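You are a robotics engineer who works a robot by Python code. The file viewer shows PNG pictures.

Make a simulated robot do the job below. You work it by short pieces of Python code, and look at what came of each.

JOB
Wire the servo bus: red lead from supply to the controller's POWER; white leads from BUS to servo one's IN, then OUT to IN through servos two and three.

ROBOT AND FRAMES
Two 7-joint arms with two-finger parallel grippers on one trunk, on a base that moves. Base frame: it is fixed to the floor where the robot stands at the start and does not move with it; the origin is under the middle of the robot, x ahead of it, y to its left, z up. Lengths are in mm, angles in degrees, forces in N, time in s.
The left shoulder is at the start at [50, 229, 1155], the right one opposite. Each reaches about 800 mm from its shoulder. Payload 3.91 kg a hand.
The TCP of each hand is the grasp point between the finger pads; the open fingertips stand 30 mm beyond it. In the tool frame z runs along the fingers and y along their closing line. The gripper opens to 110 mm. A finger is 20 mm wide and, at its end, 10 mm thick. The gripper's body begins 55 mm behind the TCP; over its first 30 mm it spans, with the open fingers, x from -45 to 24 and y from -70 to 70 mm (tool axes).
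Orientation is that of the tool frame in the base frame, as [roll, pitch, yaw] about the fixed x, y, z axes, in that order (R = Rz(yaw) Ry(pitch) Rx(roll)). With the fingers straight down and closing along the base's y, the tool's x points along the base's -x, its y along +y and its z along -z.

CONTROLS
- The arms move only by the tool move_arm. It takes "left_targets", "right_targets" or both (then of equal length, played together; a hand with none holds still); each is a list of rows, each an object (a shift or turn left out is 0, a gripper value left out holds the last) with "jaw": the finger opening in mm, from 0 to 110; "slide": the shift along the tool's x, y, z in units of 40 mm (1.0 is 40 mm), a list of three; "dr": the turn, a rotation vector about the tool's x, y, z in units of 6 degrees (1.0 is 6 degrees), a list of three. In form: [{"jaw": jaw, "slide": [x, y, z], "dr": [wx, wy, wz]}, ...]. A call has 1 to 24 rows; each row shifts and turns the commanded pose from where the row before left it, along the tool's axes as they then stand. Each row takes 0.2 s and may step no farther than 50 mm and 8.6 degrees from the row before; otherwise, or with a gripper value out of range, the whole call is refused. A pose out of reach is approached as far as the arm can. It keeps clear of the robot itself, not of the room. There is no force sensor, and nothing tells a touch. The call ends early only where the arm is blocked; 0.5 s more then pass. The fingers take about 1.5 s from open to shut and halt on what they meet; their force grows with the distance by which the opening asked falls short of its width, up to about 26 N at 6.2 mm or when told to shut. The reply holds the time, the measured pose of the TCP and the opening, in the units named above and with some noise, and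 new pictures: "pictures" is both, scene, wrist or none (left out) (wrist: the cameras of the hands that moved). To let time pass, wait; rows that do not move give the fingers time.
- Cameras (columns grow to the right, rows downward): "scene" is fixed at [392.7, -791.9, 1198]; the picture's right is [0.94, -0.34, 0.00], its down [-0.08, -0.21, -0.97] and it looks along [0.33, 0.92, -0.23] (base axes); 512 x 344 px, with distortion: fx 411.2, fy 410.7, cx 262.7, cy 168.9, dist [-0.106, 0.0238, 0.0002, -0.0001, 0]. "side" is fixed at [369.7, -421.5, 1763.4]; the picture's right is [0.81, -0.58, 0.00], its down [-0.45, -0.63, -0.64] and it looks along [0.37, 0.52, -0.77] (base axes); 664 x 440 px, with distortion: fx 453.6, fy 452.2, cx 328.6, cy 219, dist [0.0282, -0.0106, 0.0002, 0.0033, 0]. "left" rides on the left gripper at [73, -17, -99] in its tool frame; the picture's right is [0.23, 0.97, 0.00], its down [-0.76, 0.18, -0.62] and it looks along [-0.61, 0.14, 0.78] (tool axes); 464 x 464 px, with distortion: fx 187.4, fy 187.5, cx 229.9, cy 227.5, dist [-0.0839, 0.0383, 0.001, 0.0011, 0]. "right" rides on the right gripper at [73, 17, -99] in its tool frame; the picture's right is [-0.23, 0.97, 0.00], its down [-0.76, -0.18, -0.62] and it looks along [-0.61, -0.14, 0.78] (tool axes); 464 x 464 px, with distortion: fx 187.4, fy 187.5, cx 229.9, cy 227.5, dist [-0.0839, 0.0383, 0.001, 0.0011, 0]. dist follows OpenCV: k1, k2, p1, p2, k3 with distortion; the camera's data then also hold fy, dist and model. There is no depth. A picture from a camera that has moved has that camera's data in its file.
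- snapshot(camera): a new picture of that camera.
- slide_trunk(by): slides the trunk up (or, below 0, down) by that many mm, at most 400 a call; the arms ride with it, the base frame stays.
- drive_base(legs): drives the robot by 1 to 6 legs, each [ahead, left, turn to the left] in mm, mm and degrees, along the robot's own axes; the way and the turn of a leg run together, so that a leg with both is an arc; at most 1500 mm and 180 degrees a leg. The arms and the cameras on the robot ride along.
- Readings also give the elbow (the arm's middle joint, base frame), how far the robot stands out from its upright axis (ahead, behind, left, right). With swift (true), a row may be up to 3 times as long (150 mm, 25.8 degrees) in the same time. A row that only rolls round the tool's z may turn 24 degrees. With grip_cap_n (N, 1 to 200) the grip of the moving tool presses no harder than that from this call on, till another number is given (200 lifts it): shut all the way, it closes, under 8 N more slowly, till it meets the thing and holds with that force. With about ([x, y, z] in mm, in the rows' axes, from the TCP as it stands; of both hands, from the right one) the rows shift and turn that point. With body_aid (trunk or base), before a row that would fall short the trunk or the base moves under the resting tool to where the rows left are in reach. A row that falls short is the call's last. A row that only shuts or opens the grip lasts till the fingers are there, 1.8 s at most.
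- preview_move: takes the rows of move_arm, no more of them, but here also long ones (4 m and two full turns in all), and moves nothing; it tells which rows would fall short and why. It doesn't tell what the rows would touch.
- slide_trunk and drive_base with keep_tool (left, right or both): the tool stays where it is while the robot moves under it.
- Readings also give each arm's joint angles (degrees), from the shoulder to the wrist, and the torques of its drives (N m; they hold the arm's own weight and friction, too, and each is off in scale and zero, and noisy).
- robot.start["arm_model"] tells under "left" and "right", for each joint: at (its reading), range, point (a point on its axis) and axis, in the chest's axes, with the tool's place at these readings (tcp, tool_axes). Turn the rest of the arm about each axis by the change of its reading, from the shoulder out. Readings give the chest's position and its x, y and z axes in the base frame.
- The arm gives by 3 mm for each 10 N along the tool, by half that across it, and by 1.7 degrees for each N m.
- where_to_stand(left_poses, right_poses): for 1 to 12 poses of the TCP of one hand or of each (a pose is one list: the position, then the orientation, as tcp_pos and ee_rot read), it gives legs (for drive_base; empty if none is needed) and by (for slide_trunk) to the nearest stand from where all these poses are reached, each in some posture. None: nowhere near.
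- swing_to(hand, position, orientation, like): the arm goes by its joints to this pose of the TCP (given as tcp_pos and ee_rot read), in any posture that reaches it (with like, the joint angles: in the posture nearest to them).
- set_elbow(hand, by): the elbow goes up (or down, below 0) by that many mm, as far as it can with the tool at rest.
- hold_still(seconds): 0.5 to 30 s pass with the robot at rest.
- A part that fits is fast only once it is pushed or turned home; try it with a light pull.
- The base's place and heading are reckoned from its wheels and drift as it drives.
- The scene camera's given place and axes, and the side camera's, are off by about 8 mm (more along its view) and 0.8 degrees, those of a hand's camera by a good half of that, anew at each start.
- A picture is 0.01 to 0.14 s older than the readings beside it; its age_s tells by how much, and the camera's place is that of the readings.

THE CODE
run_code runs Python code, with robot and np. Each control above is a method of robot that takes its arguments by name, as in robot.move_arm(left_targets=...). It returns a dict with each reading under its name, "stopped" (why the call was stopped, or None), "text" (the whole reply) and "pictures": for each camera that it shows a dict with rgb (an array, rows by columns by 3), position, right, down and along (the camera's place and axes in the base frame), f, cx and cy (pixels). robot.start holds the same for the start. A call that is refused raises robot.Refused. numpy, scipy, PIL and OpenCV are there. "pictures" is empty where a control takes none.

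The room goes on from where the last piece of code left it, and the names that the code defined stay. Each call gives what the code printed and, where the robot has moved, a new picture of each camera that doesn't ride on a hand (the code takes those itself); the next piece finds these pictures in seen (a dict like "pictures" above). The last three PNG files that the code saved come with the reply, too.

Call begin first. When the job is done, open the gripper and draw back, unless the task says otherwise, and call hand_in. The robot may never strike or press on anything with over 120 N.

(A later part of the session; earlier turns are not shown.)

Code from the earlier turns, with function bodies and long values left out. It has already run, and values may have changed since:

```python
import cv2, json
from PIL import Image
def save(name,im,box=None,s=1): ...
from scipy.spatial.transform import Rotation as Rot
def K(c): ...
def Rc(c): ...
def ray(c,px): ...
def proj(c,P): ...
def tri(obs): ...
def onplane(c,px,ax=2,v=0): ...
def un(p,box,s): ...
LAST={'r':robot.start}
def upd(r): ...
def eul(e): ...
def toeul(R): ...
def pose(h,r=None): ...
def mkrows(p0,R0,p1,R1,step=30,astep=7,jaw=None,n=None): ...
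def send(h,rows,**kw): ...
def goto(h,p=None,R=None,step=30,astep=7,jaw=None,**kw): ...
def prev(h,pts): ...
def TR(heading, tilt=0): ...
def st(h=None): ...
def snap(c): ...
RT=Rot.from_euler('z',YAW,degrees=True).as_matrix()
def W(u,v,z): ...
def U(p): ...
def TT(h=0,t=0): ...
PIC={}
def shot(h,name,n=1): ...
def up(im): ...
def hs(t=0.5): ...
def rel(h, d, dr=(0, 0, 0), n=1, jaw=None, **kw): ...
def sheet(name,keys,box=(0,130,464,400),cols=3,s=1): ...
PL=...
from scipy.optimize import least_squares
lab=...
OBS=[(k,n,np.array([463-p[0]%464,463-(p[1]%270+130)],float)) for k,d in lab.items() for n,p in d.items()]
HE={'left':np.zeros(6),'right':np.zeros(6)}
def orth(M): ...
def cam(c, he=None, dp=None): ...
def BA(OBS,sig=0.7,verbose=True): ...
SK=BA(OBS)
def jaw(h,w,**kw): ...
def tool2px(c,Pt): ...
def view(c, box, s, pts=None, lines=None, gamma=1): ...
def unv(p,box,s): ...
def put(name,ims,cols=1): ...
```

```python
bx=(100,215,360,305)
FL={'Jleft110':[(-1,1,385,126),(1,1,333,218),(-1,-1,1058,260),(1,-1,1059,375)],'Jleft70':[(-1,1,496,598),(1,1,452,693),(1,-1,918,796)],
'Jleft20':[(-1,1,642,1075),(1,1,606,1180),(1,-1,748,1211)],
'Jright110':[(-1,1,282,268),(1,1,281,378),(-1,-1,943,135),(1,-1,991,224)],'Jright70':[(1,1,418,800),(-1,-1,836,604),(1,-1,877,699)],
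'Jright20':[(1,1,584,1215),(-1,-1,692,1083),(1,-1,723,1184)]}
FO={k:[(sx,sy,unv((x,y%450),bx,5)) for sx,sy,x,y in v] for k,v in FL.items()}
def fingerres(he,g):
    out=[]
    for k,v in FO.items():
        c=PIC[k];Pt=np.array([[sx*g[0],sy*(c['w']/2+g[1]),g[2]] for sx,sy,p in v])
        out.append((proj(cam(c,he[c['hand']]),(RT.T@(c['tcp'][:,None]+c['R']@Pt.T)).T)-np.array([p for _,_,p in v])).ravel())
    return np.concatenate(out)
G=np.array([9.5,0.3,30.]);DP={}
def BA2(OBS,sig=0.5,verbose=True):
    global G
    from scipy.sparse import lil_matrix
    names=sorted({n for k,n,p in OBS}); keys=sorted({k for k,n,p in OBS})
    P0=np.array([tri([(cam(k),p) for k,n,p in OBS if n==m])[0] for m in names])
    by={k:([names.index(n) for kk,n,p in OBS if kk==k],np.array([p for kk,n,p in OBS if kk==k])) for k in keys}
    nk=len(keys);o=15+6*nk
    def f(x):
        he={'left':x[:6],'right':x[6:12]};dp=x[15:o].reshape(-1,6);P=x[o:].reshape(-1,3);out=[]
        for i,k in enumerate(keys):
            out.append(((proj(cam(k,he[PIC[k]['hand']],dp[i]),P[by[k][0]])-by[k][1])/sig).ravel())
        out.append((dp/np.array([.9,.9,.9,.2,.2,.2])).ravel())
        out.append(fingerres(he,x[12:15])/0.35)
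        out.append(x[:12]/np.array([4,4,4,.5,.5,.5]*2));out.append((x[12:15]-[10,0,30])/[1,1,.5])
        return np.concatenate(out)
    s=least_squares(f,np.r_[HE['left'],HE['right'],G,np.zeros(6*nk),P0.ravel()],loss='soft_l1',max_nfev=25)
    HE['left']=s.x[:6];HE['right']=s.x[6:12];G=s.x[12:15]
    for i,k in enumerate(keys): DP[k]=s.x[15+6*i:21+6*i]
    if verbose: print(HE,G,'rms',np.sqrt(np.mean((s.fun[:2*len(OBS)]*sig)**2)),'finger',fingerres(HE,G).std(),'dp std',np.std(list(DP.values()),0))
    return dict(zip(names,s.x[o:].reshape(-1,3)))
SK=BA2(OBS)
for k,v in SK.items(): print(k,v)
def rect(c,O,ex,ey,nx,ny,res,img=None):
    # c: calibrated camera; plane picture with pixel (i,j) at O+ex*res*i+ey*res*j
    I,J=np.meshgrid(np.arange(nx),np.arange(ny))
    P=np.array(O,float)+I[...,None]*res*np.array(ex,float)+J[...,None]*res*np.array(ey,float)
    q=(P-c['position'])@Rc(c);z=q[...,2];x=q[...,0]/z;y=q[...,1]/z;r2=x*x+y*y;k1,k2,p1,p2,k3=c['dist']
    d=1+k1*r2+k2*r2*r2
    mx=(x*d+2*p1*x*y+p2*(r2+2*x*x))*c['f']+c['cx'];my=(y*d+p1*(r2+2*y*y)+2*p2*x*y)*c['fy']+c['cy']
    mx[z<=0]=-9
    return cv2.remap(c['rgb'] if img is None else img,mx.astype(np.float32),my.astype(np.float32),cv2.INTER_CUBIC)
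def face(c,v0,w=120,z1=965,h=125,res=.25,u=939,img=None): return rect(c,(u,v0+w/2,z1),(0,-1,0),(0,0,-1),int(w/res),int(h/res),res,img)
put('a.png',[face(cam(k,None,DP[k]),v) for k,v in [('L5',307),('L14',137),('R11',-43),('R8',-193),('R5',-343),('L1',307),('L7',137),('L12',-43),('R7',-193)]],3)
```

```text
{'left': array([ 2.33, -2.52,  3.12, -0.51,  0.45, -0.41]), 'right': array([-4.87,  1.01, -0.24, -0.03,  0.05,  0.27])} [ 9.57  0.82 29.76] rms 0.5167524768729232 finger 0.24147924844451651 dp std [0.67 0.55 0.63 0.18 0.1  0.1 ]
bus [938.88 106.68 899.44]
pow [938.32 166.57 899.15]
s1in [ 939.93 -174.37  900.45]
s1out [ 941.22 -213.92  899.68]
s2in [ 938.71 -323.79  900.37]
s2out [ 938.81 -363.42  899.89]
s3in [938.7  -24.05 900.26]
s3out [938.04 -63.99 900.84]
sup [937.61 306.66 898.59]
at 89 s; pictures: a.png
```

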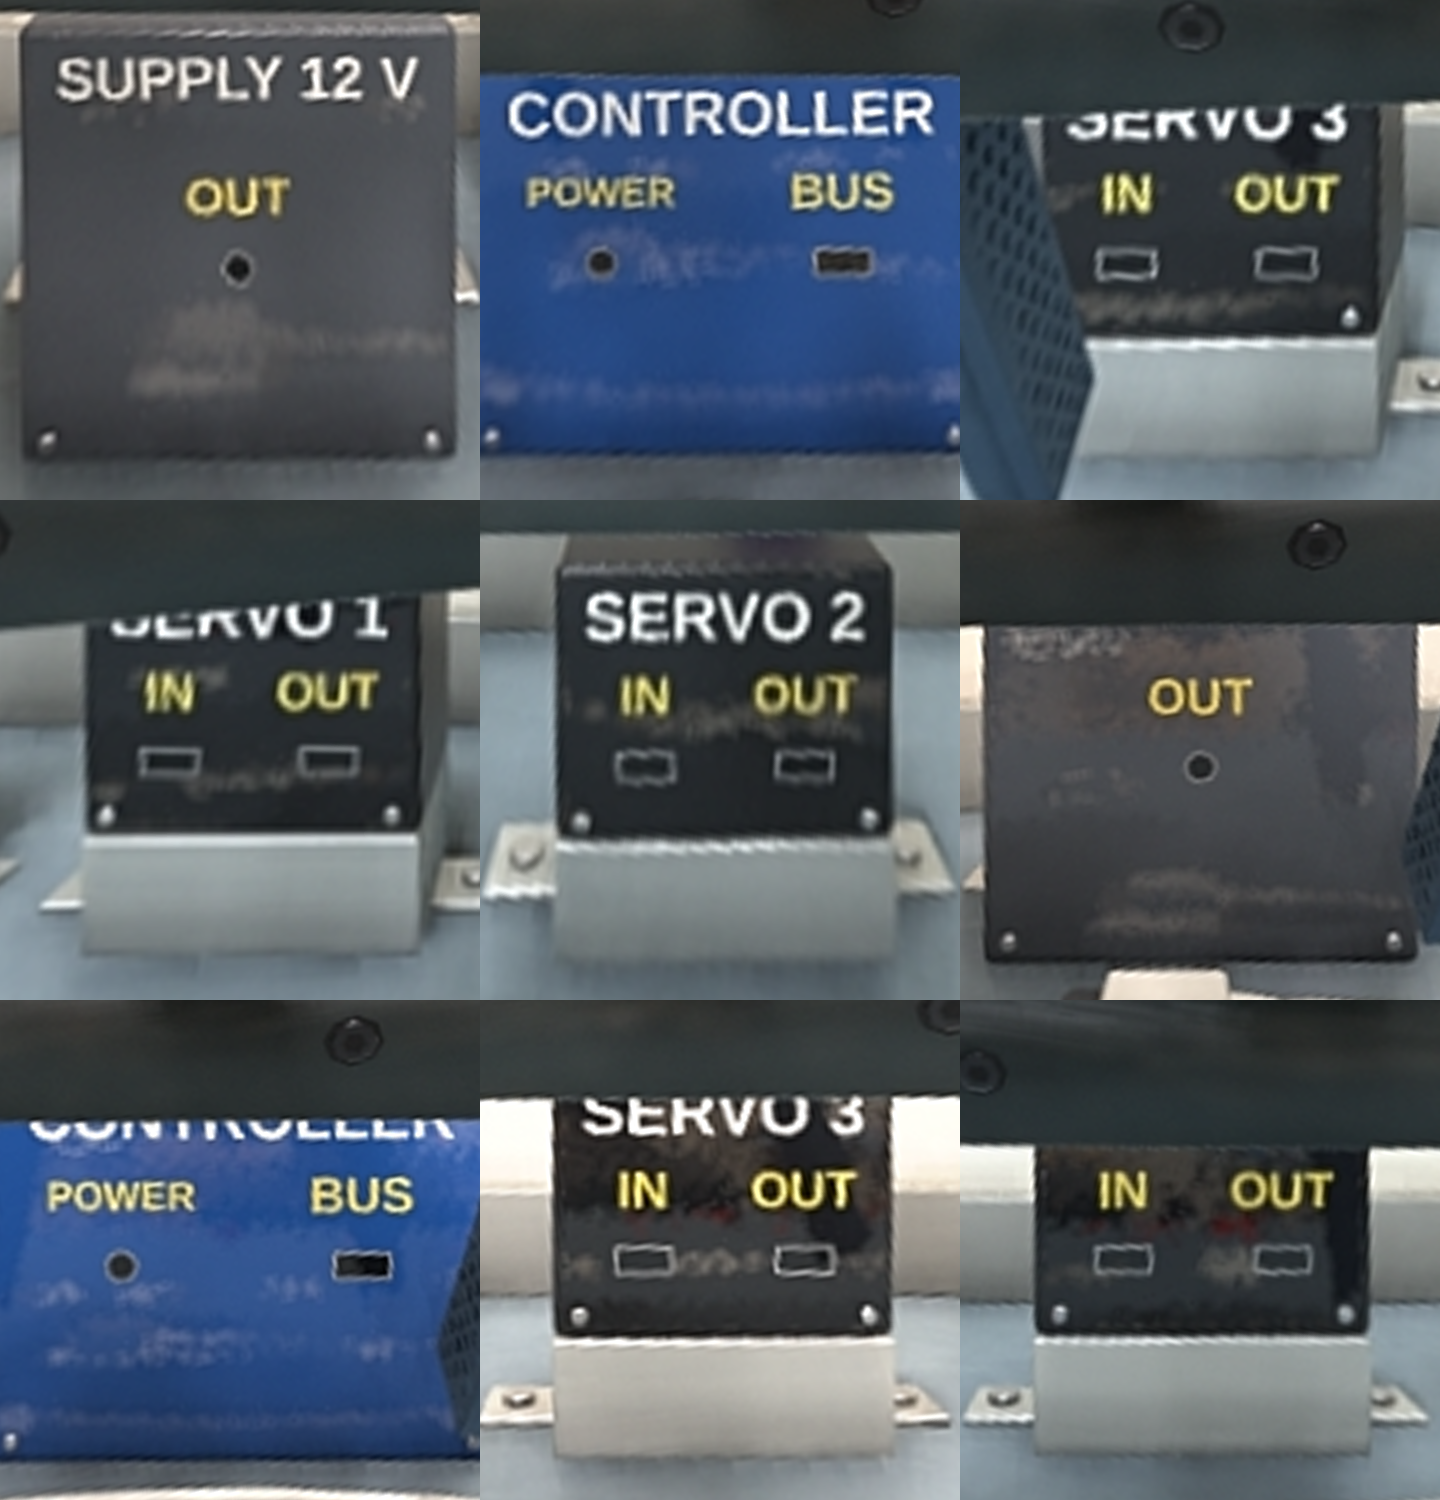

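```python
FE={}
def fe(n,v,z,hw,hh): FE[n]=dict(P=np.array([939.,v,z]),hw=hw,hh=hh)
fe('sup',306.6,899,6,6);fe('supL',306.6,916.3,15,7);fe('supS1',354.8,855,3.5,3.5);fe('supS2',258.5,855,3.5,3.5)
fe('supT1',340,945,14,7);fe('supT2',277,945,16,7)
fe('pow',166.6,899.3,6,6);fe('powL',166.6,916.8,20,6.5);fe('bus',106.6,899.4,10,6);fe('busL',106.6,917,15,7);fe('ctlS1',194.5,855.5,3.5,3.5);fe('ctlS2',78.6,855.5,3.5,3.5)
fe('ctlT1',175,936.5,16,7);fe('ctlT2',100,936.5,17,7)
for s,v in [('s3',-43.9),('s1',-194),('s2',-343.7)]:
    fe(s+'in',v+20,900,10,6);fe(s+'out',v-20,900,10,6);fe(s+'inL',v+20,917.3,9,7);fe(s+'outL',v-20,917.3,15,7)
    fe(s+'S1',v+36,886.5,3.5,3.5);fe(s+'S2',v-36,886.5,3.5,3.5);fe(s+'T1',v+22,936,14,7);fe(s+'T2',v-20,936,15,7)
RES=.25
def gray(c):
    im=c['rgb'].astype(np.float32);return (im[...,0]+im[...,1])/2
def patch(c,g,n,m=0,P=None):
    f=FE[n];P=f['P'] if P is None else P;nx=int((f['hw']+m)/RES);ny=int((f['hh']+m)/RES)
    return rect(c,P+[0,nx*RES,ny*RES],(0,-1,0),(0,0,-1),2*nx+1,2*ny+1,RES,g)
def match(c,g,n,m=4):
    p=patch(c,g,n,m);T=FE[n]['T']
    s=cv2.matchTemplate(p,T,cv2.TM_CCOEFF_NORMED);j,i=np.unravel_index(s.argmax(),s.shape)
    if not(0<i<s.shape[1]-1 and 0<j<s.shape[0]-1): return 0,None
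    sub=lambda a,b,c_:(a-c_)/(2*(a-2*b+c_)+1e-12)
    di=i+sub(*s[j,i-1:i+2])-(s.shape[1]-1)/2;dj=j+sub(*s[j-1:j+2,i])-(s.shape[0]-1)/2
    return s[j,i],FE[n]['P']+[0,-di*RES,-dj*RES]
def inview(c,n):
    f=FE[n];d=f['P']-c['position'];L=np.linalg.norm(d)
    if d@c['along']<.45*L or L>330 or d[0]<.45*L: return False
    p=proj(c,f['P']+np.array([[0,a*f['hw'],b*f['hh']] for a in(-1,1) for b in(-1,1)]))
    return p.min()>2 and p.max()<461
ref={'sup':'L5','pow':'L14','bus':'L14','ctl':'L14','s3':'L12','s1':'R7','s2':'R5'}
for n in FE:
    k=[v for a,v in ref.items() if n.startswith(a)][0]
    if n[:2] in('s1','s3') and 'T' in n: k={'s1T1':'R13','s1T2':'R13','s3T1':'r1','s3T2':'r1'}[n]
    c=cam(k,None,DP.get(k));FE[n]['T']=patch(c,gray(c),n)
    if n in('s3T1','s1T1'): FE[n]['T']=None
FE['s3T1']['T']=FE['s2T1']['T'].copy();FE['s1T1']['T']=FE['s2T1']['T'].copy()
keys=[k for k in PIC if k[0] in 'RLrl']
for it in range(3):
    O2=[];acc={n:[] for n in FE}
    for k in keys:
        c=cam(k,None,DP.get(k));g=gray(c)
        for n in FE:
            if inview(c,n):
                s,P=match(c,g,n,3)
                if s>(0.8 if FE[n]['hw']>4 else .85):
                    O2.append((k,n,proj(c,P)[0]));p=patch(c,g,n,0,P);acc[n].append((p-p.mean())/p.std()/np.linalg.norm(P-c['position'])**2*1e4)
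    cnt={n:len(acc[n]) for n in FE}
    for n in FE:
        if cnt[n]: FE[n]['T']=np.mean(acc[n],0).astype(np.float32)
    O2=[o for o in O2 if cnt[o[1]]>=3]
    PP=BA2(O2,.25)
    for n in PP: FE[n]['P']=PP[n]
for n in PP: print(n,cnt[n],PP[n])
ims=[]
for n in ['sup','pow','bus','s3in','s3out','s1in','s1out','s2in','s2out']:
    T=FE[n]['T'];T=((T-T.min())/np.ptp(T)*255).astype(np.uint8);im=np.zeros((49,81),np.uint8);o=(81-T.shape[1])//2;im[:,o:o+T.shape[1]]=T;ims.append(cv2.resize(im,None,fx=5,fy=5,interpolation=cv2.INTER_CUBIC))
put('a.png',ims,3)
```

```text
{'left': array([ 1.44, -1.96,  3.36, -0.29,  0.77, -0.35]), 'right': array([-4.3 ,  1.37, -0.37,  0.08, -0.16,  0.23])} [ 9.54  0.81 29.68] rms 0.06500847707551483 finger 0.24318684009678773 dp std [0.66 0.49 0.43 0.05 0.07 0.04]
{'left': array([ 1.47, -1.95,  3.33, -0.29,  0.76, -0.34]), 'right': array([-4.28,  1.4 , -0.4 ,  0.09, -0.16,  0.23])} [ 9.55  0.81 29.68] rms 0.0689765630503402 finger 0.2445420128030877 dp std [0.68 0.51 0.44 0.05 0.08 0.05]
{'left': array([ 1.46, -1.95,  3.34, -0.29,  0.76, -0.34]), 'right': array([-4.29,  1.4 , -0.4 ,  0.09, -0.16,  0.22])} [ 9.55  0.81 29.68] rms 0.0679008557601518 finger 0.2448733458309291 dp std [0.68 0.5  0.43 0.05 0.08 0.05]
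bus 10 [939.38 107.06 898.79]
busL 9 [939.7  106.91 916.23]
ctlS1 14 [939.57 195.17 854.92]
ctlS2 12 [940.09  78.93 854.26]
ctlT1 5 [939.38 175.07 936.03]
ctlT2 4 [939.79 100.29 935.69]
pow 15 [939.05 166.79 898.78]
powL 10 [939.41 166.77 916.2 ]
s1S1 13 [ 940.82 -158.29  885.39]
s1S2 12 [ 940.96 -230.81  885.64]
s1T1 5 [ 940.84 -171.63  936.73]
s1T2 5 [ 940.86 -215.26  935.18]
s1in 14 [ 940.47 -174.4   899.27]
s1inL 12 [ 940.86 -174.32  916.53]
s1out 11 [ 940.59 -214.65  899.29]
s1outL 9 [ 940.85 -214.59  916.71]
s2S1 10 [ 941.7  -307.71  887.52]
s2S2 8 [ 942.07 -379.89  886.5 ]
s2T1 4 [ 941.52 -321.73  936.79]
s2T2 5 [ 941.72 -363.85  936.6 ]
s2in 9 [ 941.07 -323.75  901.17]
s2inL 9 [ 941.36 -323.65  918.24]
s2out 8 [ 941.24 -363.91  900.9 ]
s2outL 9 [ 941.65 -363.74  917.93]
s3S1 11 [940.43  -7.81 885.56]
s3S2 9 [940.51 -79.84 885.66]
s3T2 3 [940.38 -62.28 933.95]
s3in 11 [940.05 -23.73 899.16]
s3inL 8 [940.4  -23.9  916.36]
s3out 9 [940.07 -63.78 899.24]
s3outL 8 [940.48 -63.86 916.43]
sup 12 [938.39 306.35 899.72]
supL 8 [938.76 306.4  916.7 ]
supS1 11 [938.77 354.81 855.07]
supS2 10 [939.26 258.35 855.11]
supT1 5 [938.43 339.53 945.53]
supT2 3 [938.72 276.87 945.4 ]
at 89 s; pictures: a.png
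```

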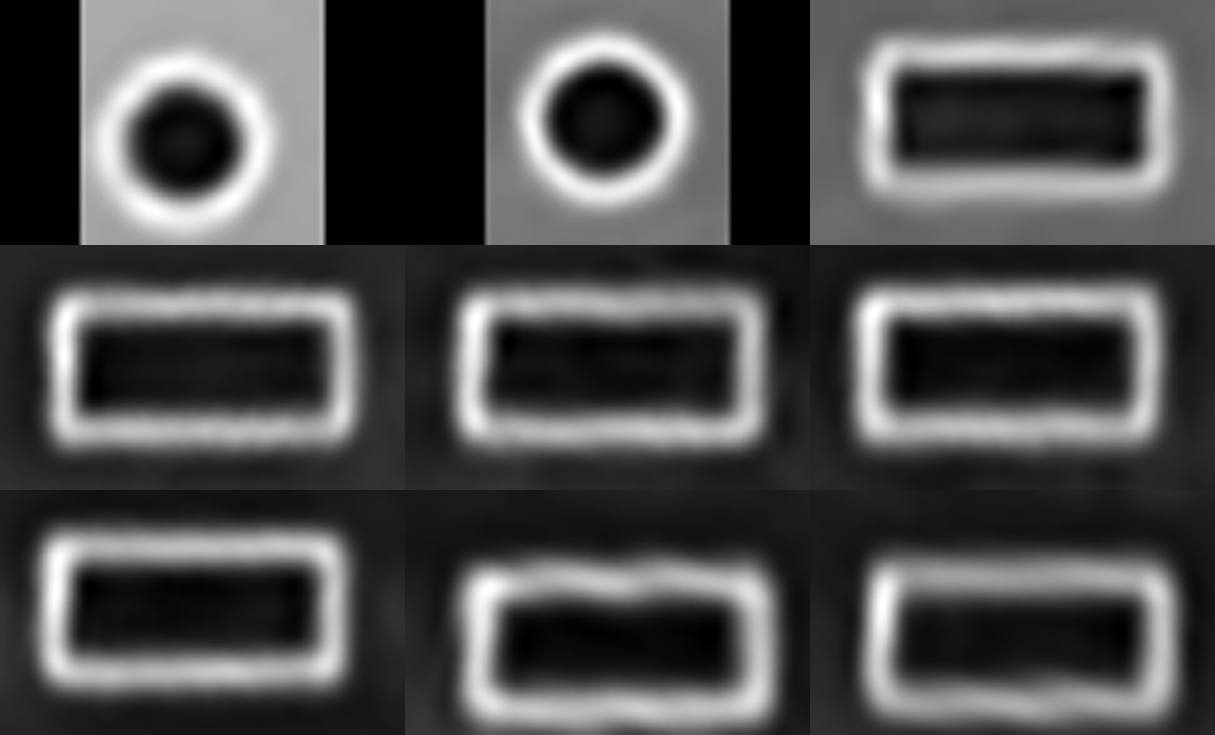

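```python
SOCK={'sup':(938.4,307.25,898.7),'pow':(939.05,166.9,898.9),'bus':(939.4,106.76,898.95),'s3in':(940.05,-23.8,899.1),'s3out':(940.07,-64.0,899.2),
's1in':(940.47,-174.25,899.3),'s1out':(940.6,-214.3,899.45),'s2in':(941.07,-324.4,899.5),'s2out':(941.24,-364.4,899.4)}
SOCK={k:np.array(v) for k,v in SOCK.items()}
def C(k): return cam(k,None,DP.get(k))
def around(c,P,hw=40,hh=30,s=8,**kw):
    p=463-proj(c,P)[0];x=int(np.clip(round(p[0])-hw,0,464-2*hw));y=int(np.clip(round(p[1])-hh,0,464-2*hh))
    b=(x,y,x+2*hw,y+2*hh);return view(c,b,s,**kw),b
ims=[];BX={}
for k in ['L7','L6','L10','L11','L9','L8']:
    im,b=around(C(k),(843,183,857),45,30,7,gamma=1.8);ims.append(im);BX[k]=b
put('a.png',ims,2);print(BX)
```

```text
{'L7': (117, 296, 207, 356), 'L6': (265, 309, 355, 369), 'L10': (133, 298, 223, 358), 'L11': (25, 293, 115, 353), 'L9': (193, 294, 283, 354), 'L8': (114, 257, 204, 317)}
at 89 s; pictures: a.png
```

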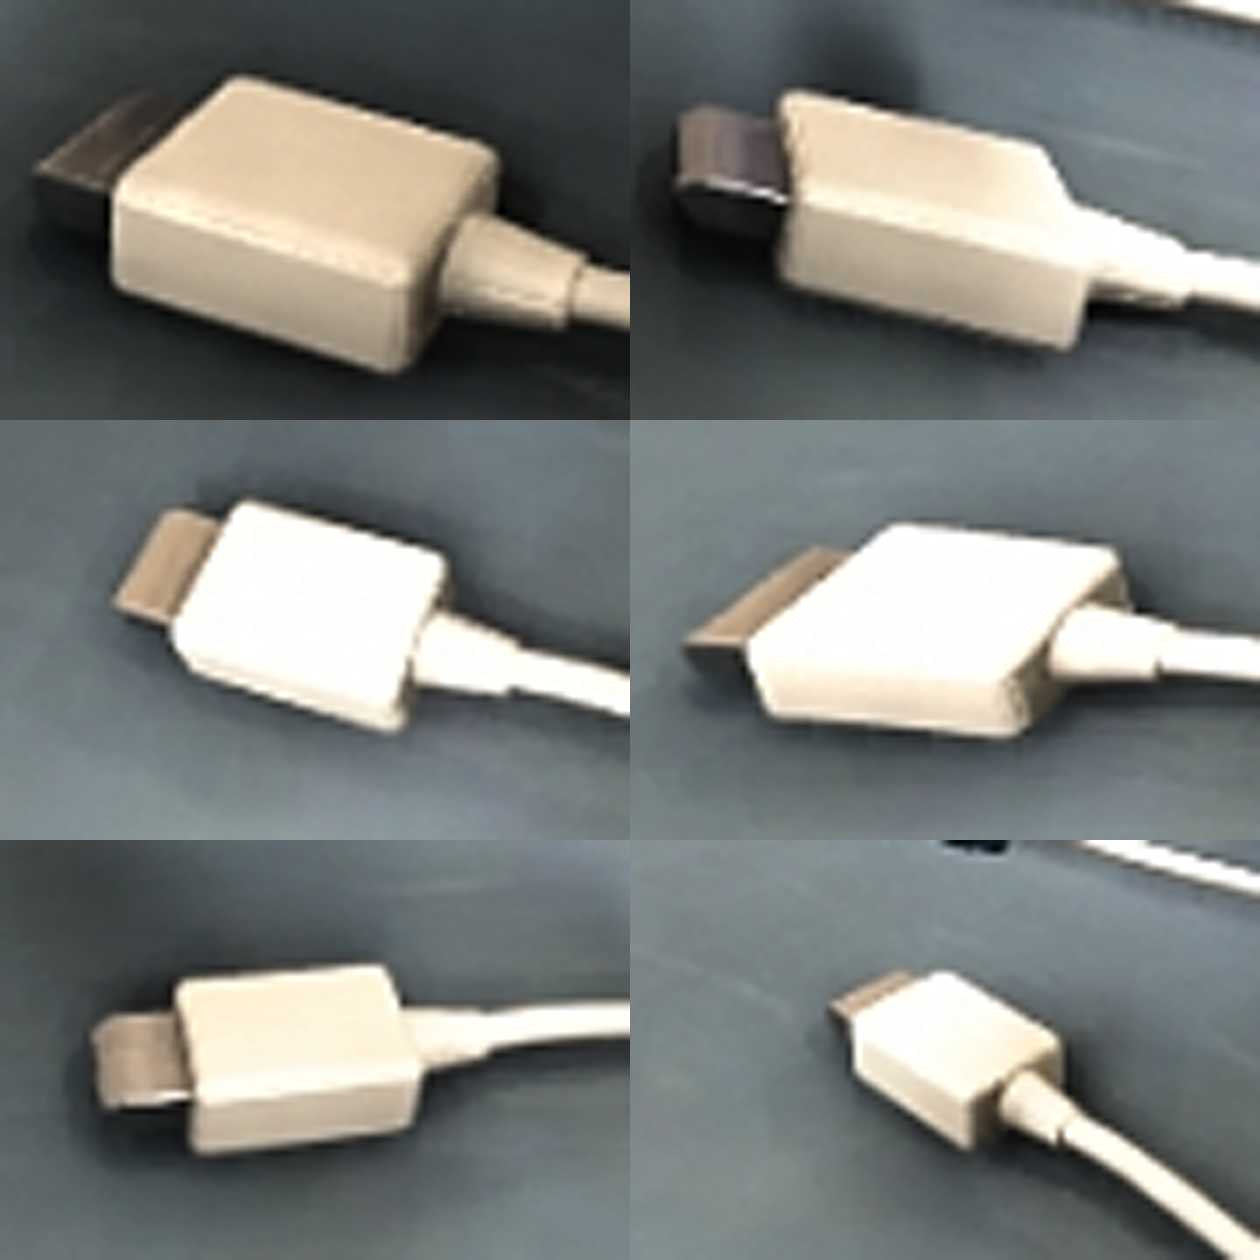

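```python
lb={'L7':dict(tff=(237,70),trf=(502,152),tfn=(110,185),trn=(408,265),bfn=(112,292),brn=(402,380),mn=(32,172),mf=(135,88)),
'L6':dict(tff=(785,86),trf=(1040,143),tfn=(790,195),trn=(1092,262),bfn=(780,285),brn=(1076,353),mf=(683,102),mn=(678,178)),
'L10':dict(tff=(238,497),trf=(450,555),tfn=(168,632),trn=(405,703),brn=(402,735),mf=(165,505),mn=(112,603)),
'L11':dict(tff=(892,520),trf=(1120,548),tfn=(742,652),trn=(1000,682),bfn=(765,716),brn=(1020,740),mn=(683,642),mf=(815,545)),
'L9':dict(tff=(172,980),trf=(387,962),tfn=(195,1098),trn=(422,1070),bfn=(192,1157),brn=(413,1126),mf=(95,1018),mn=(100,1108)),
'L8':dict(tff=(938,968),trf=(1064,1040),tfn=(852,1018),trn=(975,1100),bfn=(856,1070),brn=(972,1152))}
Q={}
for n in lb['L7']:
    Q[n],e=tri([(C(k),unv((d[n][0]%630,d[n][1]%420),BX[k],7)) for k,d in lb.items() if n in d]);print(n,Q[n],e)
for a,b in [('tff','trf'),('tfn','trn'),('tff','tfn'),('trf','trn'),('tfn','bfn'),('trn','brn'),('mn','mf')]: print(a,b,np.linalg.norm(Q[a]-Q[b]))
print((Q['mn']+Q['mf']-Q['tff']-Q['tfn'])/2)
```

```text
tff [853.3  197.44 859.65] [0.32 0.27 0.24 0.24 0.4  0.63]
trf [853.77 172.   859.27] [0.4  0.54 0.27 0.29 0.32 0.13]
tfn [838.03 197.72 858.23] [0.18 0.23 0.13 0.31 0.26 0.34]
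trn [838.13 171.98 858.46] [1.16 0.29 1.36 0.93 0.18 0.3 ]
bfn [837.47 197.03 849.76] [0.44 0.12 0.19 0.14 0.44]
brn [837.42 171.87 850.19] [0.26 0.15 0.17 0.14 0.32 0.07]
mn [840.44 206.92 855.13] [0.12 0.31 0.27 0.12 0.15]
mf [852.31 206.46 855.76] [0.08 0.26 0.56 0.6  0.13]
tff trf 25.448086320452934
tfn trn 25.739808138554874
tff tfn 15.337858901820299
trf trn 15.661637553743352
tfn bfn 8.522209770187734
trn brn 8.295904269397363
mn mf 11.892427913943987
[ 0.71  9.11 -3.5 ]
at 89 s; pictures: none, as the robot has not moved
```

```python
def P_(h): return U(pose(h)[0])
def locate(c,m=3,verbose=False,thr=.8):
    dp=np.zeros(6);g=gray(c)
    for it in range(2):
        cc=cam(c,None,dp);ob=[]
        for n in PP:
            if inview(cc,n):
                s,P=match(cc,g,n,m if it==0 else 2)
                if s>(thr if FE[n]['hw']>4 else thr+.05): ob.append((n,proj(cc,P)[0]))
        if len(ob)<2: return None,[]
        Ps=np.array([FE[n]['P'] for n,p in ob]);ps=np.array([p for n,p in ob])
        f=lambda x:np.r_[((proj(cam(c,None,x),Ps)-ps)/.12).ravel(),(x-DP0)/np.array([1.2,1.2,1.2,.12,.12,.12])]
        s=least_squares(f,dp,loss='soft_l1');dp=s.x
    if verbose: print('loc',dp,len(ob),'rms',np.sqrt(np.mean((s.fun[:-6]*.12)**2)))
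    return dp,ob
DP0=np.zeros(6)
jaw('left',26)
goto('left',W(880,280,930),TT(0,15));hs()
def tcpvis(c,dp):
    # TCP in the face map, by the camera
    c0=cam(c);c1=cam(c,None,dp);return c1['position']+Rc(c1)@Rc(c0).T@(U(c['tcp'])-c0['position'])
p0=P_('left');cmd=np.zeros(3)
for d in [(1,0,0)]*8+[(0,0,0)]*2+[(0,0,-.5)]*4+[(0,.5,0)]*4+[(-4,0,0),(4,0,0)]*2:
    rel('left',d);cmd+=d;hs();c=shot('left','t');dp,ob=locate(c)
    print(cmd,P_('left')-p0-cmd,tcpvis(c,dp)-P_('left'),len(ob),LAST['r']['left_joint angles'],LAST['r']['chest position'])
```

```text
goto off by [ 1.64  3.26 -1.5 ] 0.2906386691029866
[1. 0. 0.] [ 0.13 -0.56 -0.6 ] [ 0.79 -1.13 -0.  ] 6 [85.3, 38.2, -91.0, 66.3, -99.5, 71.8, -150.2] [252.5, 35.1, 1160.8]
[2. 0. 0.] [-0.18  0.05  1.5 ] [-0.15  0.34 -1.36] 5 [85.4, 38.0, -91.0, 66.0, -99.5, 71.9, -150.3] [252.5, 35.1, 1160.8]
[3. 0. 0.] [-1.18  0.05  1.4 ] [-0.19  0.44 -1.31] 6 [85.4, 38.0, -91.0, 66.0, -99.5, 71.9, -150.3] [252.5, 35.1, 1160.8]
[4. 0. 0.] [ 0.52 -2.34  1.5 ] [ 0.65 -0.88  0.46] 5 [85.4, 37.6, -91.0, 65.4, -99.4, 71.9, -150.5] [252.5, 35.1, 1160.8]
[5. 0. 0.] [ 0.01 -2.5   0.6 ] [-0.01  0.1  -0.52] 5 [85.4, 37.4, -90.9, 65.1, -99.4, 71.9, -150.6] [252.5, 35.1, 1160.8]
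[6. 0. 0.] [-0.19 -2.51  2.5 ] [1.39 1.05 0.13] 5 [85.4, 37.1, -90.9, 64.5, -99.3, 71.8, -150.9] [252.5, 35.1, 1160.8]
[7. 0. 0.] [ 0.05 -1.57  2.2 ] [ 1.11  0.81 -1.02] 5 [85.4, 36.9, -90.9, 64.2, -99.3, 71.8, -151.0] [252.5, 35.1, 1160.8]
[8. 0. 0.] [-0.57 -2.53  1.9 ] [ 0.82  1.16 -1.3 ] 5 [85.3, 36.7, -90.8, 63.7, -99.2, 71.8, -151.4] [252.5, 35.1, 1160.8]
[8. 0. 0.] [-0.67 -2.52  1.9 ] [ 1.38  1.06 -1.45] 5 [85.3, 36.7, -90.8, 63.7, -99.2, 71.8, -151.4] [252.5, 35.1, 1160.8]
[8. 0. 0.] [-0.67 -2.52  1.9 ] [ 1.38  0.93 -1.54] 5 [85.3, 36.7, -90.8, 63.7, -99.2, 71.8, -151.4] [252.5, 35.1, 1160.8]
[ 8.   0.  -0.5] [ 0.38 -2.96  0.7 ] [ 1.51 -0.42  0.83] 5 [85.3, 36.7, -90.9, 63.8, -99.3, 71.7, -151.2] [252.5, 35.1, 1160.8]
[ 8.  0. -1.] [ 0.39 -2.86  1.2 ] [ 1.46 -0.35  0.92] 5 [85.3, 36.7, -90.9, 63.8, -99.3, 71.7, -151.2] [252.5, 35.1, 1160.8]
[ 8.   0.  -1.5] [ 0.36 -2.36  2.2 ] [ 1.31 -0.4   0.36] 5 [85.2, 36.7, -90.9, 63.8, -99.3, 71.6, -151.2] [252.5, 35.1, 1160.8]
[ 8.  0. -2.] [ 0.34 -2.46  2.7 ] [ 1.28 -0.46  0.45] 5 [85.2, 36.7, -90.9, 63.8, -99.3, 71.6, -151.2] [252.5, 35.1, 1160.8]
[ 8.   0.5 -2. ] [-1.04 -1.25  1.5 ] [0.93 0.69 0.92] 5 [85.1, 36.7, -90.9, 63.6, -99.3, 71.6, -151.4] [252.5, 35.1, 1160.8]
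[ 8.  1. -2.] [-0.68 -0.59  0.7 ] [ 0.96  0.93 -0.5 ] 5 [85.1, 36.9, -90.9, 63.7, -99.3, 71.6, -151.5] [252.4, 35.1, 1160.8]
[ 8.   1.5 -2. ] [-0.66 -0.99  0.7 ] [ 0.89  0.91 -0.46] 5 [85.1, 36.9, -90.9, 63.7, -99.3, 71.6, -151.5] [252.5, 35.1, 1160.8]
[ 8.  2. -2.] [-0.66 -1.49  0.8 ] [ 0.94  0.97 -0.44] 5 [85.1, 36.9, -90.9, 63.7, -99.3, 71.6, -151.5] [252.5, 35.1, 1160.8]
[ 4.  2. -2.] [-2.03 -3.08 -0.5 ] [ 0.21  0.7  -0.34] 5 [85.1, 37.8, -91.0, 65.6, -99.6, 71.6, -150.4] [252.5, 35.1, 1160.8]
[ 8.  2. -2.] [-1.07 -1.54  1.4 ] [-0.63 -0.02  0.51] 5 [85.1, 37.0, -90.8, 64.0, -99.3, 71.6, -151.4] [252.5, 35.1, 1160.8]
[ 4.  2. -2.] [-0.43 -3.2   1.4 ] [ 0.3   1.08 -0.43] 6 [85.1, 37.7, -90.9, 65.4, -99.5, 71.7, -150.6] [252.5, 35.1, 1160.8]
[ 8.  2. -2.] [ 0.94 -3.02  0.8 ] [ 0.71  1.11 -0.4 ] 5 [85.1, 36.8, -90.8, 63.5, -99.3, 71.6, -151.6] [252.4, 35.1, 1160.8]
at 113 s; pictures: scene, side
```

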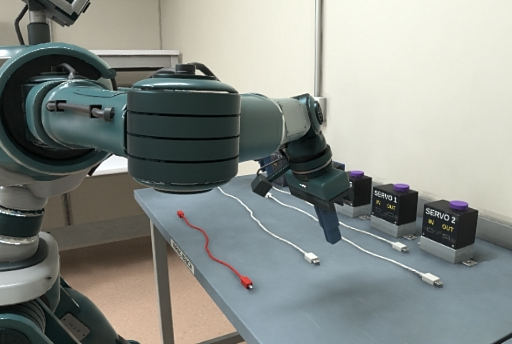

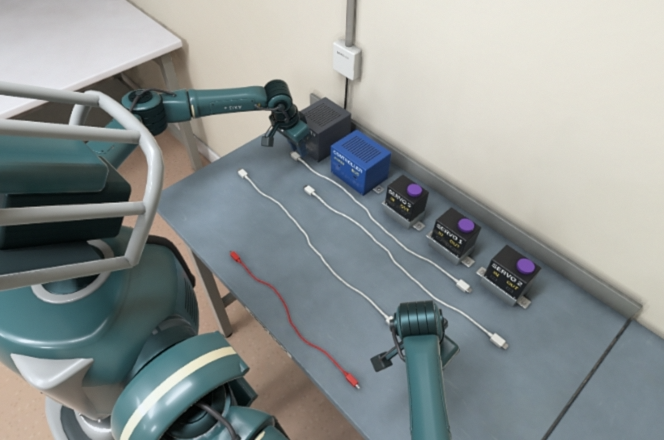

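```python
jaw('left',100)
goto('left',W(870,137,935),TT(0,15));hs()
def vis(h,n=1):
    c=shot(h,'t',n);dp,ob=locate(c);return tcpvis(c,dp),len(ob)
for n in [1,8,24]:
    out=[]
    for i in range(4):
        rel('left',(-6,0,0),n=n);hs();a,_=vis('left');ra=P_('left')
        rel('left',(6,0,0),n=n);r0=P_('left');hs();b,k=vis('left');rb=P_('left')
        print(n,a,b,'read',ra,rb,rb-r0,k,LAST['r']['left_joint angles'])
```

```text
goto off by [-2.06 -2.71  0.8 ] 7.169883622074089e-15
1 [862.84 135.37 935.02] [869.35 137.04 935.96] read [862.75 135.36 935.7 ] [868.22 136.94 935.4 ] [-0.35 -0.36 -0.1 ] 13 [86.9, 24.1, -91.5, 69.7, -102.6, 76.0, -132.5]
1 [864.29 137.27 937.8 ] [870.37 138.04 936.16] read [863.21 137.22 937.4 ] [868.99 137.44 937.  ] [-0.21 -0.07  0.1 ] 13 [86.9, 24.0, -91.5, 69.5, -102.6, 76.0, -132.7]
1 [864.81 137.39 935.87] [870.39 137.03 936.04] read [865.02 137.88 935.9 ] [869.89 136.61 936.3 ] [ 0.21  0.07 -0.1 ] 13 [86.9, 24.0, -91.5, 69.3, -102.6, 76.0, -132.7]
1 [863.48 136.06 937.  ] [869.9  138.33 936.03] read [863.79 137.04 937.5 ] [869.22 136.9  936.  ] [-0.2   0.03 -0.7 ] 12 [86.9, 24.0, -91.5, 69.3, -102.5, 76.0, -132.9]
8 [864.19 137.97 935.44] [870.39 139.38 938.01] read [864.06 137.51 935.5 ] [870.34 139.88 937.  ] [-0.04 -0.3   0.  ] 13 [86.9, 24.0, -91.4, 69.0, -102.5, 76.0, -133.2]
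8 [864.24 139.21 936.09] [869.5  137.84 937.22] read [863.92 139.44 936.1 ] [869.19 137.41 935.8 ] [-0.13 -0.18  0.  ] 13 [86.9, 24.0, -91.5, 69.4, -102.6, 76.0, -132.8]
8 [864.6  138.02 936.61] [869.71 136.59 937.89] read [863.43 138.1  936.5 ] [869.01 136.83 937.1 ] [-0.01 -0.1   0.  ] 13 [86.9, 24.0, -91.4, 69.5, -102.6, 76.1, -132.7]
8 [864.32 139.4  937.71] [869.43 137.74 937.61] read [863.84 138.85 937.6 ] [869.4  137.48 936.8 ] [-0.11 -0.09  0.  ] 13 [86.9, 24.0, -91.4, 69.4, -102.6, 76.1, -132.8]
24 [863.72 137.97 937.67] [868.53 138.66 937.62] read [863.57 137.67 938.  ] [868.81 139.08 936.4 ] [0.01 0.1  0.  ] 13 [86.8, 24.2, -91.4, 69.4, -102.6, 76.0, -132.9]
24 [865.29 135.94 935.43] [870.44 136.92 935.71] read [865.   136.27 936.4 ] [869.79 136.62 935.9 ] [ 1.52 -0.71 -0.6 ] 13 [86.9, 23.9, -91.4, 69.2, -102.6, 76.1, -132.8]
24 [865.25 137.5  936.05] [869.11 135.88 936.87] read [864.61 137.83 935.7 ] [868.06 136.55 935.9 ] [-0.27 -1.98 -0.7 ] 13 [86.8, 24.1, -91.4, 69.7, -102.7, 76.0, -132.6]
24 [865.45 136.65 937.84] [871.69 136.04 937.73] read [864.72 137.21 937.8 ] [870.59 137.32 937.2 ] [-0.13 -0.18  0.  ] 13 [86.9, 23.9, -91.3, 69.2, -102.6, 76.1, -132.9]
at 187 s; pictures: scene, side
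```

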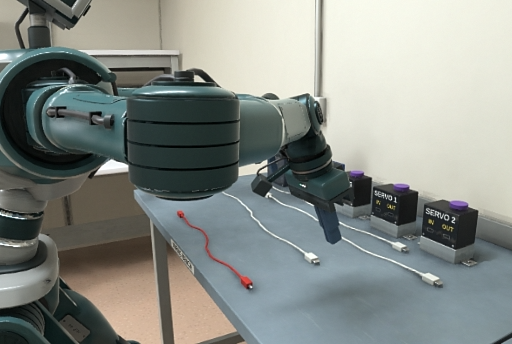

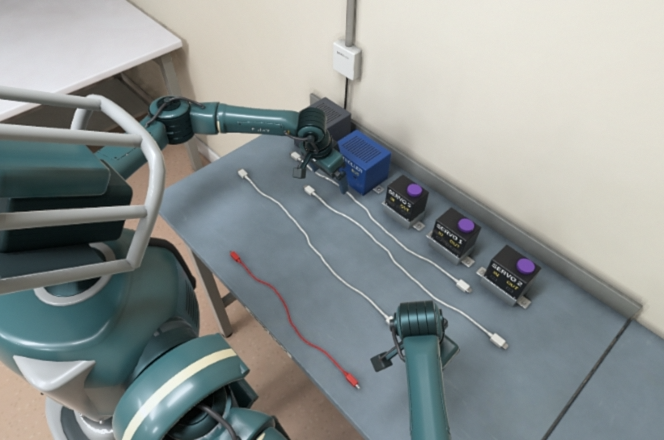

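```python
T0=np.zeros(3)
for c in PIC.values(): c['RT']=RT.copy();c['T0']=T0.copy()
def W(u,v,z): return RT@np.array([u,v,z],float)+T0
def U(p): return RT.T@(np.array(p,float)-T0)
def TT(h=0,t=0): return RT@TR(h,t)
def shot(h,name='t',n=1):
    cs=[snap(h) for i in range(n)]
    c=dict(cs[0]); c['rgb']=np.mean([x['rgb'].astype(float) for x in cs],0).round().astype(np.uint8)
    for k in ['position','right','down','along']: c[k]=np.mean([x[k] for x in cs],0)
    c['hand']=h;c['RT']=RT.copy();c['T0']=T0.copy()
    if h in('left','right'): c['tcp'],c['R']=pose(h);c['w']=LAST['r'][h+'_gripper_width']
    PIC[name]=c; return c
# nominal mount, to get the tool's pose back from a camera's pose
def mount(h):
    cs=[c for k,c in PIC.items() if c['hand']==h and k[0] in 'RLJ']
    return np.mean([c['R'].T@(c['position']-c['tcp']) for c in cs],0),orth(np.mean([c['R'].T@Rc(c) for c in cs],0))
MT={}
for h in ['left','right']:
    p,R=mount(h);he=HE[h];MT[h]=(p+R@he[:3],R@Rot.from_rotvec(np.radians(he[3:])).as_matrix());print(h,p,MT[h][0])
def cam(c,he=None,dp=None):
    if isinstance(c,str): c=PIC[c]
    he=HE.get(c.get('hand'),np.zeros(6)) if he is None else he
    R=orth(Rc(c)); p=np.array(c['position'])+R@he[:3]; R=R@Rot.from_rotvec(np.radians(he[3:])).as_matrix()
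    p=c['RT'].T@(p-c['T0']);R=c['RT'].T@R
    if dp is not None:
        p=p+dp[:3]; R=Rot.from_rotvec(np.radians(dp[3:])).as_matrix()@R
    d=dict(c);d['position']=p;d['right'],d['down'],d['along']=R.T
    if c.get('hand') in MT:
        mp,mR=MT[c['hand']];d['Rt']=R@mR.T;d['pt']=p-d['Rt']@mp
    return d
CMD={}
def sync(h=None):
    for k in ([h] if h else ['left','right']): CMD[k]=pose(k)
sync()
def mv(h,p=None,R=None,step=25,astep=6,jaw=None,n=None,al=0.3,**kw):
    # p in table axes; R from TT; the commanded pose is tracked
    p0,R0=CMD[h];p1=p0 if p is None else W(*p);R1=R0 if R is None else R
    r=send(h,mkrows(p0,R0,p1,R1,step,astep,jaw,n),**kw)
    pm,Rm=pose(h);e=np.linalg.norm(pm-p1);rv=Rot.from_matrix(R1.T@Rm).as_rotvec()
    if al and (e>5 or np.degrees(np.linalg.norm(rv))>2): print('mv off by',RT.T@(pm-p1),np.degrees(rv));al=1
    CMD[h]=(p1+al*(pm-p1),R1@Rot.from_rotvec(al*rv).as_matrix());return r
def cp(h): return U(CMD[h][0])
def dmv(h,d,n=1,al=0,**kw): return mv(h,cp(h)+np.array(d,float),n=n,al=al,**kw)
def pv(h,pts): return prev(h,[(W(*p),R) for p,R in pts])
def base(): 
    r=LAST['r'];return U(r['chest position']),r['robot x, y, heading'][2]-np.degrees(np.arctan2(RT[1,0],RT[0,0]))
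mv('left',(740,200,1030),TT(0,15));mv('right',(700,-330,1030),TT(0,15),jaw=100)
print(base())
r=upd(robot.drive_base(legs=[[25,-120,0]]));sync();print(base(),r['stands out']);st()
```

```text
left [ 73.71 -16.73 -99.89] [ 73.5  -15.18 -96.06]
right [ 72.56  16.47 -98.3 ] [ 72.71  12.09 -99.48]
(array([ 254.95,   -0.1 , 1155.  ]), np.float64(-0.20000000000000018))
(array([ 276.87, -121.5 , 1155.5 ]), np.float64(-0.39999999999999947)) [512.0, 295.0, 510.0, 581.0]
left [745.0, 180.2, 1026.6] [-179.8, 14.9, -172.3] 99.8 q [95.6, 48.6, -86.8, 108.2, -97.0, 88.2, -120.3] elbow [500.1, 400.3, 1179.2]
right [775.6, -349.1, 1029.6] [-180.0, 14.9, -172.4] 100.1 q [96.4, 71.7, -86.3, 114.5, -94.2, 87.1, -137.2] elbow [526.0, -571.7, 1167.9]
at 192 s; pictures: scene, side
```

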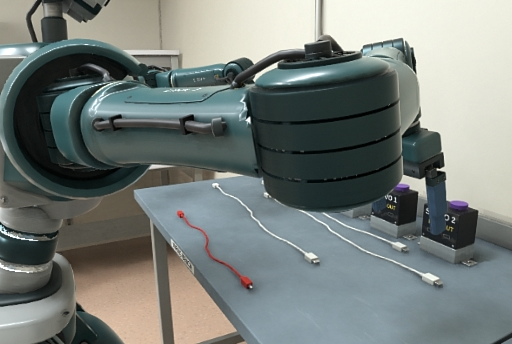

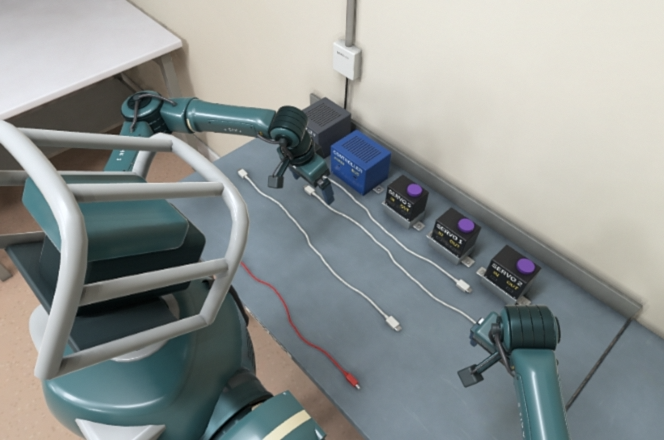

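```python
def locate(c,m=3,verbose=False,thr=.8,sp=1.2,sr=.12):
    dp=np.zeros(6);g=gray(c)
    for it in range(3 if m>4 else 2):
        cc=cam(c,None,dp);ob=[]
        for n in PP:
            if it==0 and m>4 and not(n.endswith('L') or 'T' in n): continue
            if inview(cc,n):
                s,P=match(cc,g,n,m if it==0 else 2)
                if s>(thr if FE[n]['hw']>4 else thr+.05): ob.append((n,proj(cc,P)[0]))
        if len(ob)<2: return None,[]
        Ps=np.array([FE[n]['P'] for n,p in ob]);ps=np.array([p for n,p in ob])
        f=lambda x:np.r_[((proj(cam(c,None,x),Ps)-ps)/.12).ravel(),x/np.array([sp,sp,min(sp,1.2),.12,.12,sr])]
        s=least_squares(f,dp,loss='soft_l1');dp=s.x
    if verbose: print('loc',dp,len(ob),'rms %.2f'%np.sqrt(np.mean((s.fun[:-6]*.12)**2)))
    return dp,ob
def register(cs):
    global RT,T0
    A=[];B=[];ya=[]
    for c in cs:
        dp,ob=locate(c,12,True,sp=8,sr=.5)
        if dp is None or len(ob)<4: continue
        A.append(np.array(cam(c)['position']));B.append(A[-1]+dp[:3]);ya.append(dp[5])
    A=np.array(A);B=np.array(B)
    def f(x):
        R=Rot.from_euler('z',x[2],degrees=True).as_matrix()
        return np.r_[(((A-A.mean(0))@R.T+A.mean(0)+[x[0],x[1],0]-B)[:,:2]/.7).ravel(),(np.array(ya)-x[2])/.12]
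    x=least_squares(f,[0,0,0]).x;print('shift',x,'dz',(B-A)[:,2].mean())
    R=Rot.from_euler('z',x[2],degrees=True).as_matrix();t=A.mean(0)-R@A.mean(0)+[x[0],x[1],0]
    RT=RT@R.T;T0=T0-RT@t
def look(h,pts,t=25):
    cs=[]
    for p in pts: mv(h,p,TT(0,t));hs();cs.append(shot(h))
    return cs
cs=look('right',[(840,-340,950),(850,-200,945)])+look('left',[(845,20,945),(850,140,945)])
register(cs)
mv('right',(660,-380,1080),TT(0,15))
print(base(),LAST['r']['right_elbow'])
```

```text
loc [ 1.73  0.88 -0.33  0.01  0.    0.04] 11 rms 0.06
loc [ 1.54  2.14 -0.48  0.02  0.01  0.17] 15 rms 0.07
loc [ 0.87  1.33  0.43 -0.08  0.01  0.14] 11 rms 0.08
loc [ 0.77  1.26  0.44 -0.14 -0.04  0.07] 14 rms 0.07
shift [1.23 1.4  0.11] dz 0.014532373423975287
(array([ 280.13, -121.25, 1152.3 ]), np.float64(-0.2897114583165088)) [540.3, -560.8, 1184.2]
at 204 s; pictures: scene, side
```

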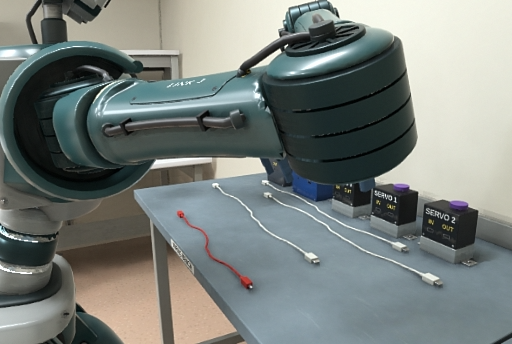

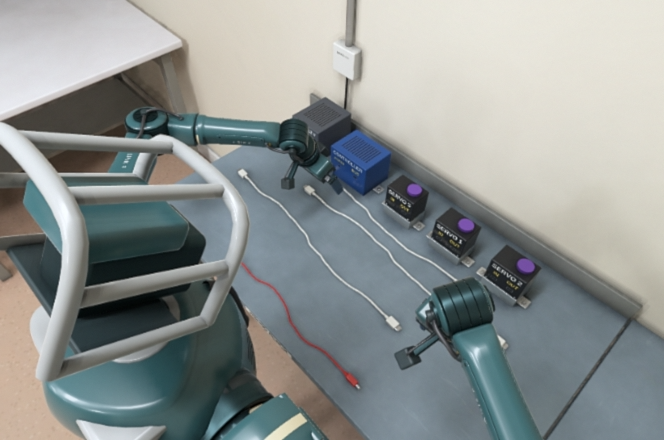

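```python
from scipy.ndimage import map_coordinates
from scipy.spatial import ConvexHull
def rbox(c,h,r):
    d=np.array([[a,b,e] for a in(0,.5,1) for b in(0,.5,1) for e in(0,.5,1) if a+b+e>0]);d=d/np.linalg.norm(d,axis=1)[:,None]
    return np.array([np.array(c)+np.array(s)*(np.array(h)-r+r*x) for s in [(a,b,e) for a in(-1,1) for b in(-1,1) for e in(-1,1)] for x in d])
def cyl(x0,r0,x1,r1):
    a=np.linspace(0,2*np.pi,16,endpoint=False);return np.array([[x,r*np.cos(t),r*np.sin(t)] for x,r in((x0,r0),(x1,r1)) for t in a])
MOD={'w':dict(body=rbox((0,0,0),(12.75,8,4.5),1.2),tip=rbox((17.5,0,0),(4.8,6,2.25),.4),rel=cyl(-12.75,3.3,-22,2.4),L=22.3,hl=12.75,hw=8,hh=4.5)}
def chan(c,kind):
    im=c['rgb'].astype(np.float32)
    return im[...,0] if kind=='w' else im[...,0]-(im[...,1]+im[...,2])/2
def fingers(c):
    w=c['w']/2
    return [(c['pt'],c['Rt'],np.array(lo),np.array(hi)) for s in(1,-1) for lo,hi in
      [((-10.3,min(s*(w+.3),s*(w+11)),15),(10.3,max(s*(w+.3),s*(w+11)),30.3)),((-11,min(s*(w+.3),s*(w+17)),-60),(11,max(s*(w+.3),s*(w+17)),15))]]+[(c['pt'],c['Rt'],np.array([-45,-75,-120.]),np.array([25,75,-54.]))]
def blocked(o,P,boxes):
    out=np.zeros(len(P),bool)
    for p,R,lo,hi in boxes:
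        a=(o-p)@R;d=(P-o)@R+1e-9;t1=(lo-a)/d;t2=(hi-a)/d
        tn=np.minimum(t1,t2).max(1);tf=np.maximum(t1,t2).min(1);out|=(tn<tf)&(tn<1)&(tf>0)
    return out
def hull(c,P):
    q=proj(c,P);i=ConvexHull(q).vertices;return P[i],q[i]
def edges(c,kind,p,R,srch,boxes):
    M=MOD[kind];Pw,q=hull(c,M['body']@R.T+p);X=[];N=[];Qp=[]
    seg=np.linalg.norm(np.roll(q,-1,0)-q,axis=1);cs=np.r_[0,np.cumsum(seg)]
    for s in np.arange(0,cs[-1],.8):
        i=np.searchsorted(cs,s,'right')-1;j=(i+1)%len(q);f=(s-cs[i])/seg[i];t=(q[j]-q[i])/seg[i]
        X.append(Pw[i]*(1-f)+Pw[j]*f);N.append([t[1],-t[0]])
    X=np.array(X);N=np.array(N);Qp=proj(c,X);ok=~blocked(c['position'],X,boxes)&(Qp.min(1)>4)&(Qp.max(1)<459)
    for part in(['rel','tip'] if kind=='w' else ['rel']):
        hq=hull(c,M[part]@R.T+p)[1].astype(np.float32)
        ok&=np.array([cv2.pointPolygonTest(hq,(float(a[0]),float(a[1])),True)<-1 for a in Qp])
    g=chan(c,kind);ts=np.arange(-srch-.5,srch+.51,.1)
    S_=Qp[:,None]+ts[None,:,None]*N[:,None]
    v=map_coordinates(g,[S_[...,1],S_[...,0]],order=3,mode='nearest');d=v[:,:-10]-v[:,10:];k=d.argmax(1)
    ok&=(d.max(1)>14)&(k>0)&(k<d.shape[1]-1)
    return (X[ok]-p)@R,N[ok],(Qp+(ts[k]+.5)[:,None]*N)[ok]
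def fitplug(cs,kind,p,R,sig,srch=(6,3,1.5,1.2),boxes=None,verbose=True):
    # sig: prior spread of x,y,z (mm) and of the turns (deg) in the plug's own axes
    p0=np.array(p,float);R0=R;x=np.zeros(6+len(cs));sig=np.r_[sig,[.25]*len(cs)]
    g=lambda x:(p0+R0@x[:3],R0@Rot.from_rotvec(np.radians(x[3:6])).as_matrix())
    for s_ in srch:
        E=[edges(c,kind,*g(x),s_,boxes if boxes is not None else fingers(c)) for c in cs]
        def f(x):
            p,R=g(x);return np.concatenate([(((proj(c,X@R.T+p)-Q)*N).sum(1)+x[6+i])/.4 for i,(c,(X,N,Q)) in enumerate(zip(cs,E)) if len(X)]+[x/sig*1.5])
        s=least_squares(f,x,loss='soft_l1');x=s.x
    if verbose: print('fit',x,[len(e[0]) for e in E],'rms %.2f'%(.4*np.sqrt(np.mean(s.fun[:-len(x)]**2))))
    return g(x)
def plines(c,kind,p,R):
    L=[]
    for part in('body','tip','rel'):
        q=hull(c,MOD[kind][part]@R.T+p)[1];L+=[(q[i],q[(i+1)%len(q)]) for i in range(len(q))]
    return L
def pshow(c,kind,p,R,hw=36,hh=30,s=8,pts=None,**kw):
    return np.hstack([around(c,p,hw,hh,s,**kw)[0],around(c,p,hw,hh,s,lines=plines(c,kind,p,R),pts=pts,**kw)[0]])
def RZ(a): return Rot.from_euler('z',a,degrees=True).as_matrix()
def hd(R): return np.degrees(np.arctan2(R[1,0],R[0,0]))
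cs=[C(k) for k in ['L7','L6','L10','L11','L9','L8']]
p,R=fitplug(cs,'w',(845.7,184.8,854.5),RZ(90.6),[3,3,3,3,3,3]);print(p,toeul(R))
put('b.png',[pshow(c,'w',p,R,45,26,7,gamma=1.5) for c in cs[:4]])
print(pv('left',[((846,150,960),TT(45,15)),((846,175,915),TT(90,15)),((846,175,883),TT(90,15)),((800,50,960),TT(170,15)),((760,-150,950),TT(240,15)),((760,-290,885),TT(270,15))]))
```

```text
Traceback (most recent call last):
  File "code22", line 61, in <module>
    p,R=fitplug(cs,'w',(845.7,184.8,854.5),RZ(90.6),[3,3,3,3,3,3]);print(p,toeul(R))
        ~~~~~~~^^^^^^^^^^^^^^^^^^^^^^^^^^^^^^^^^^^^^^^^^^^^^^^^^^^
  File "code22", line 45, in fitplug
    E=[edges(c,kind,*g(x),s_,boxes if boxes is not None else fingers(c)) for c in cs]
                                                             ~~~~~~~^^^
  File "code22", line 14, in fingers
    w=c['w']/2
      ~^^^^^
KeyError: 'w'
at 204 s; pictures: none, as the robot has not moved
```

```python
for c in PIC.values(): c.setdefault('w',110)
cs=[C(k) for k in ['L7','L6','L10','L11','L9','L8']]
p,R=fitplug(cs,'w',(845.7,184.8,854.5),RZ(90.6),[3,3,3,3,3,3]);print(p,toeul(R))
put('b.png',[pshow(c,'w',p,R,45,26,7,gamma=1.5) for c in cs[:4]])
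print(pv('left',[((846,150,960),TT(45,15)),((846,175,915),TT(90,15)),((846,175,883),TT(90,15)),((800,50,960),TT(170,15)),((760,-150,950),TT(240,15)),((760,-290,885),TT(270,15))]))
```

```text
fit [-0.03  0.3   0.23 -3.91  1.29 -1.25  0.65  0.46  0.78  0.81  0.52  0.61] [96, 126, 83, 105, 99, 65] rms 0.26
[845.4  184.77 854.73] [-3.92  1.25 89.31]
every row is in reach
at 204 s; pictures: scene, side, b.png
```

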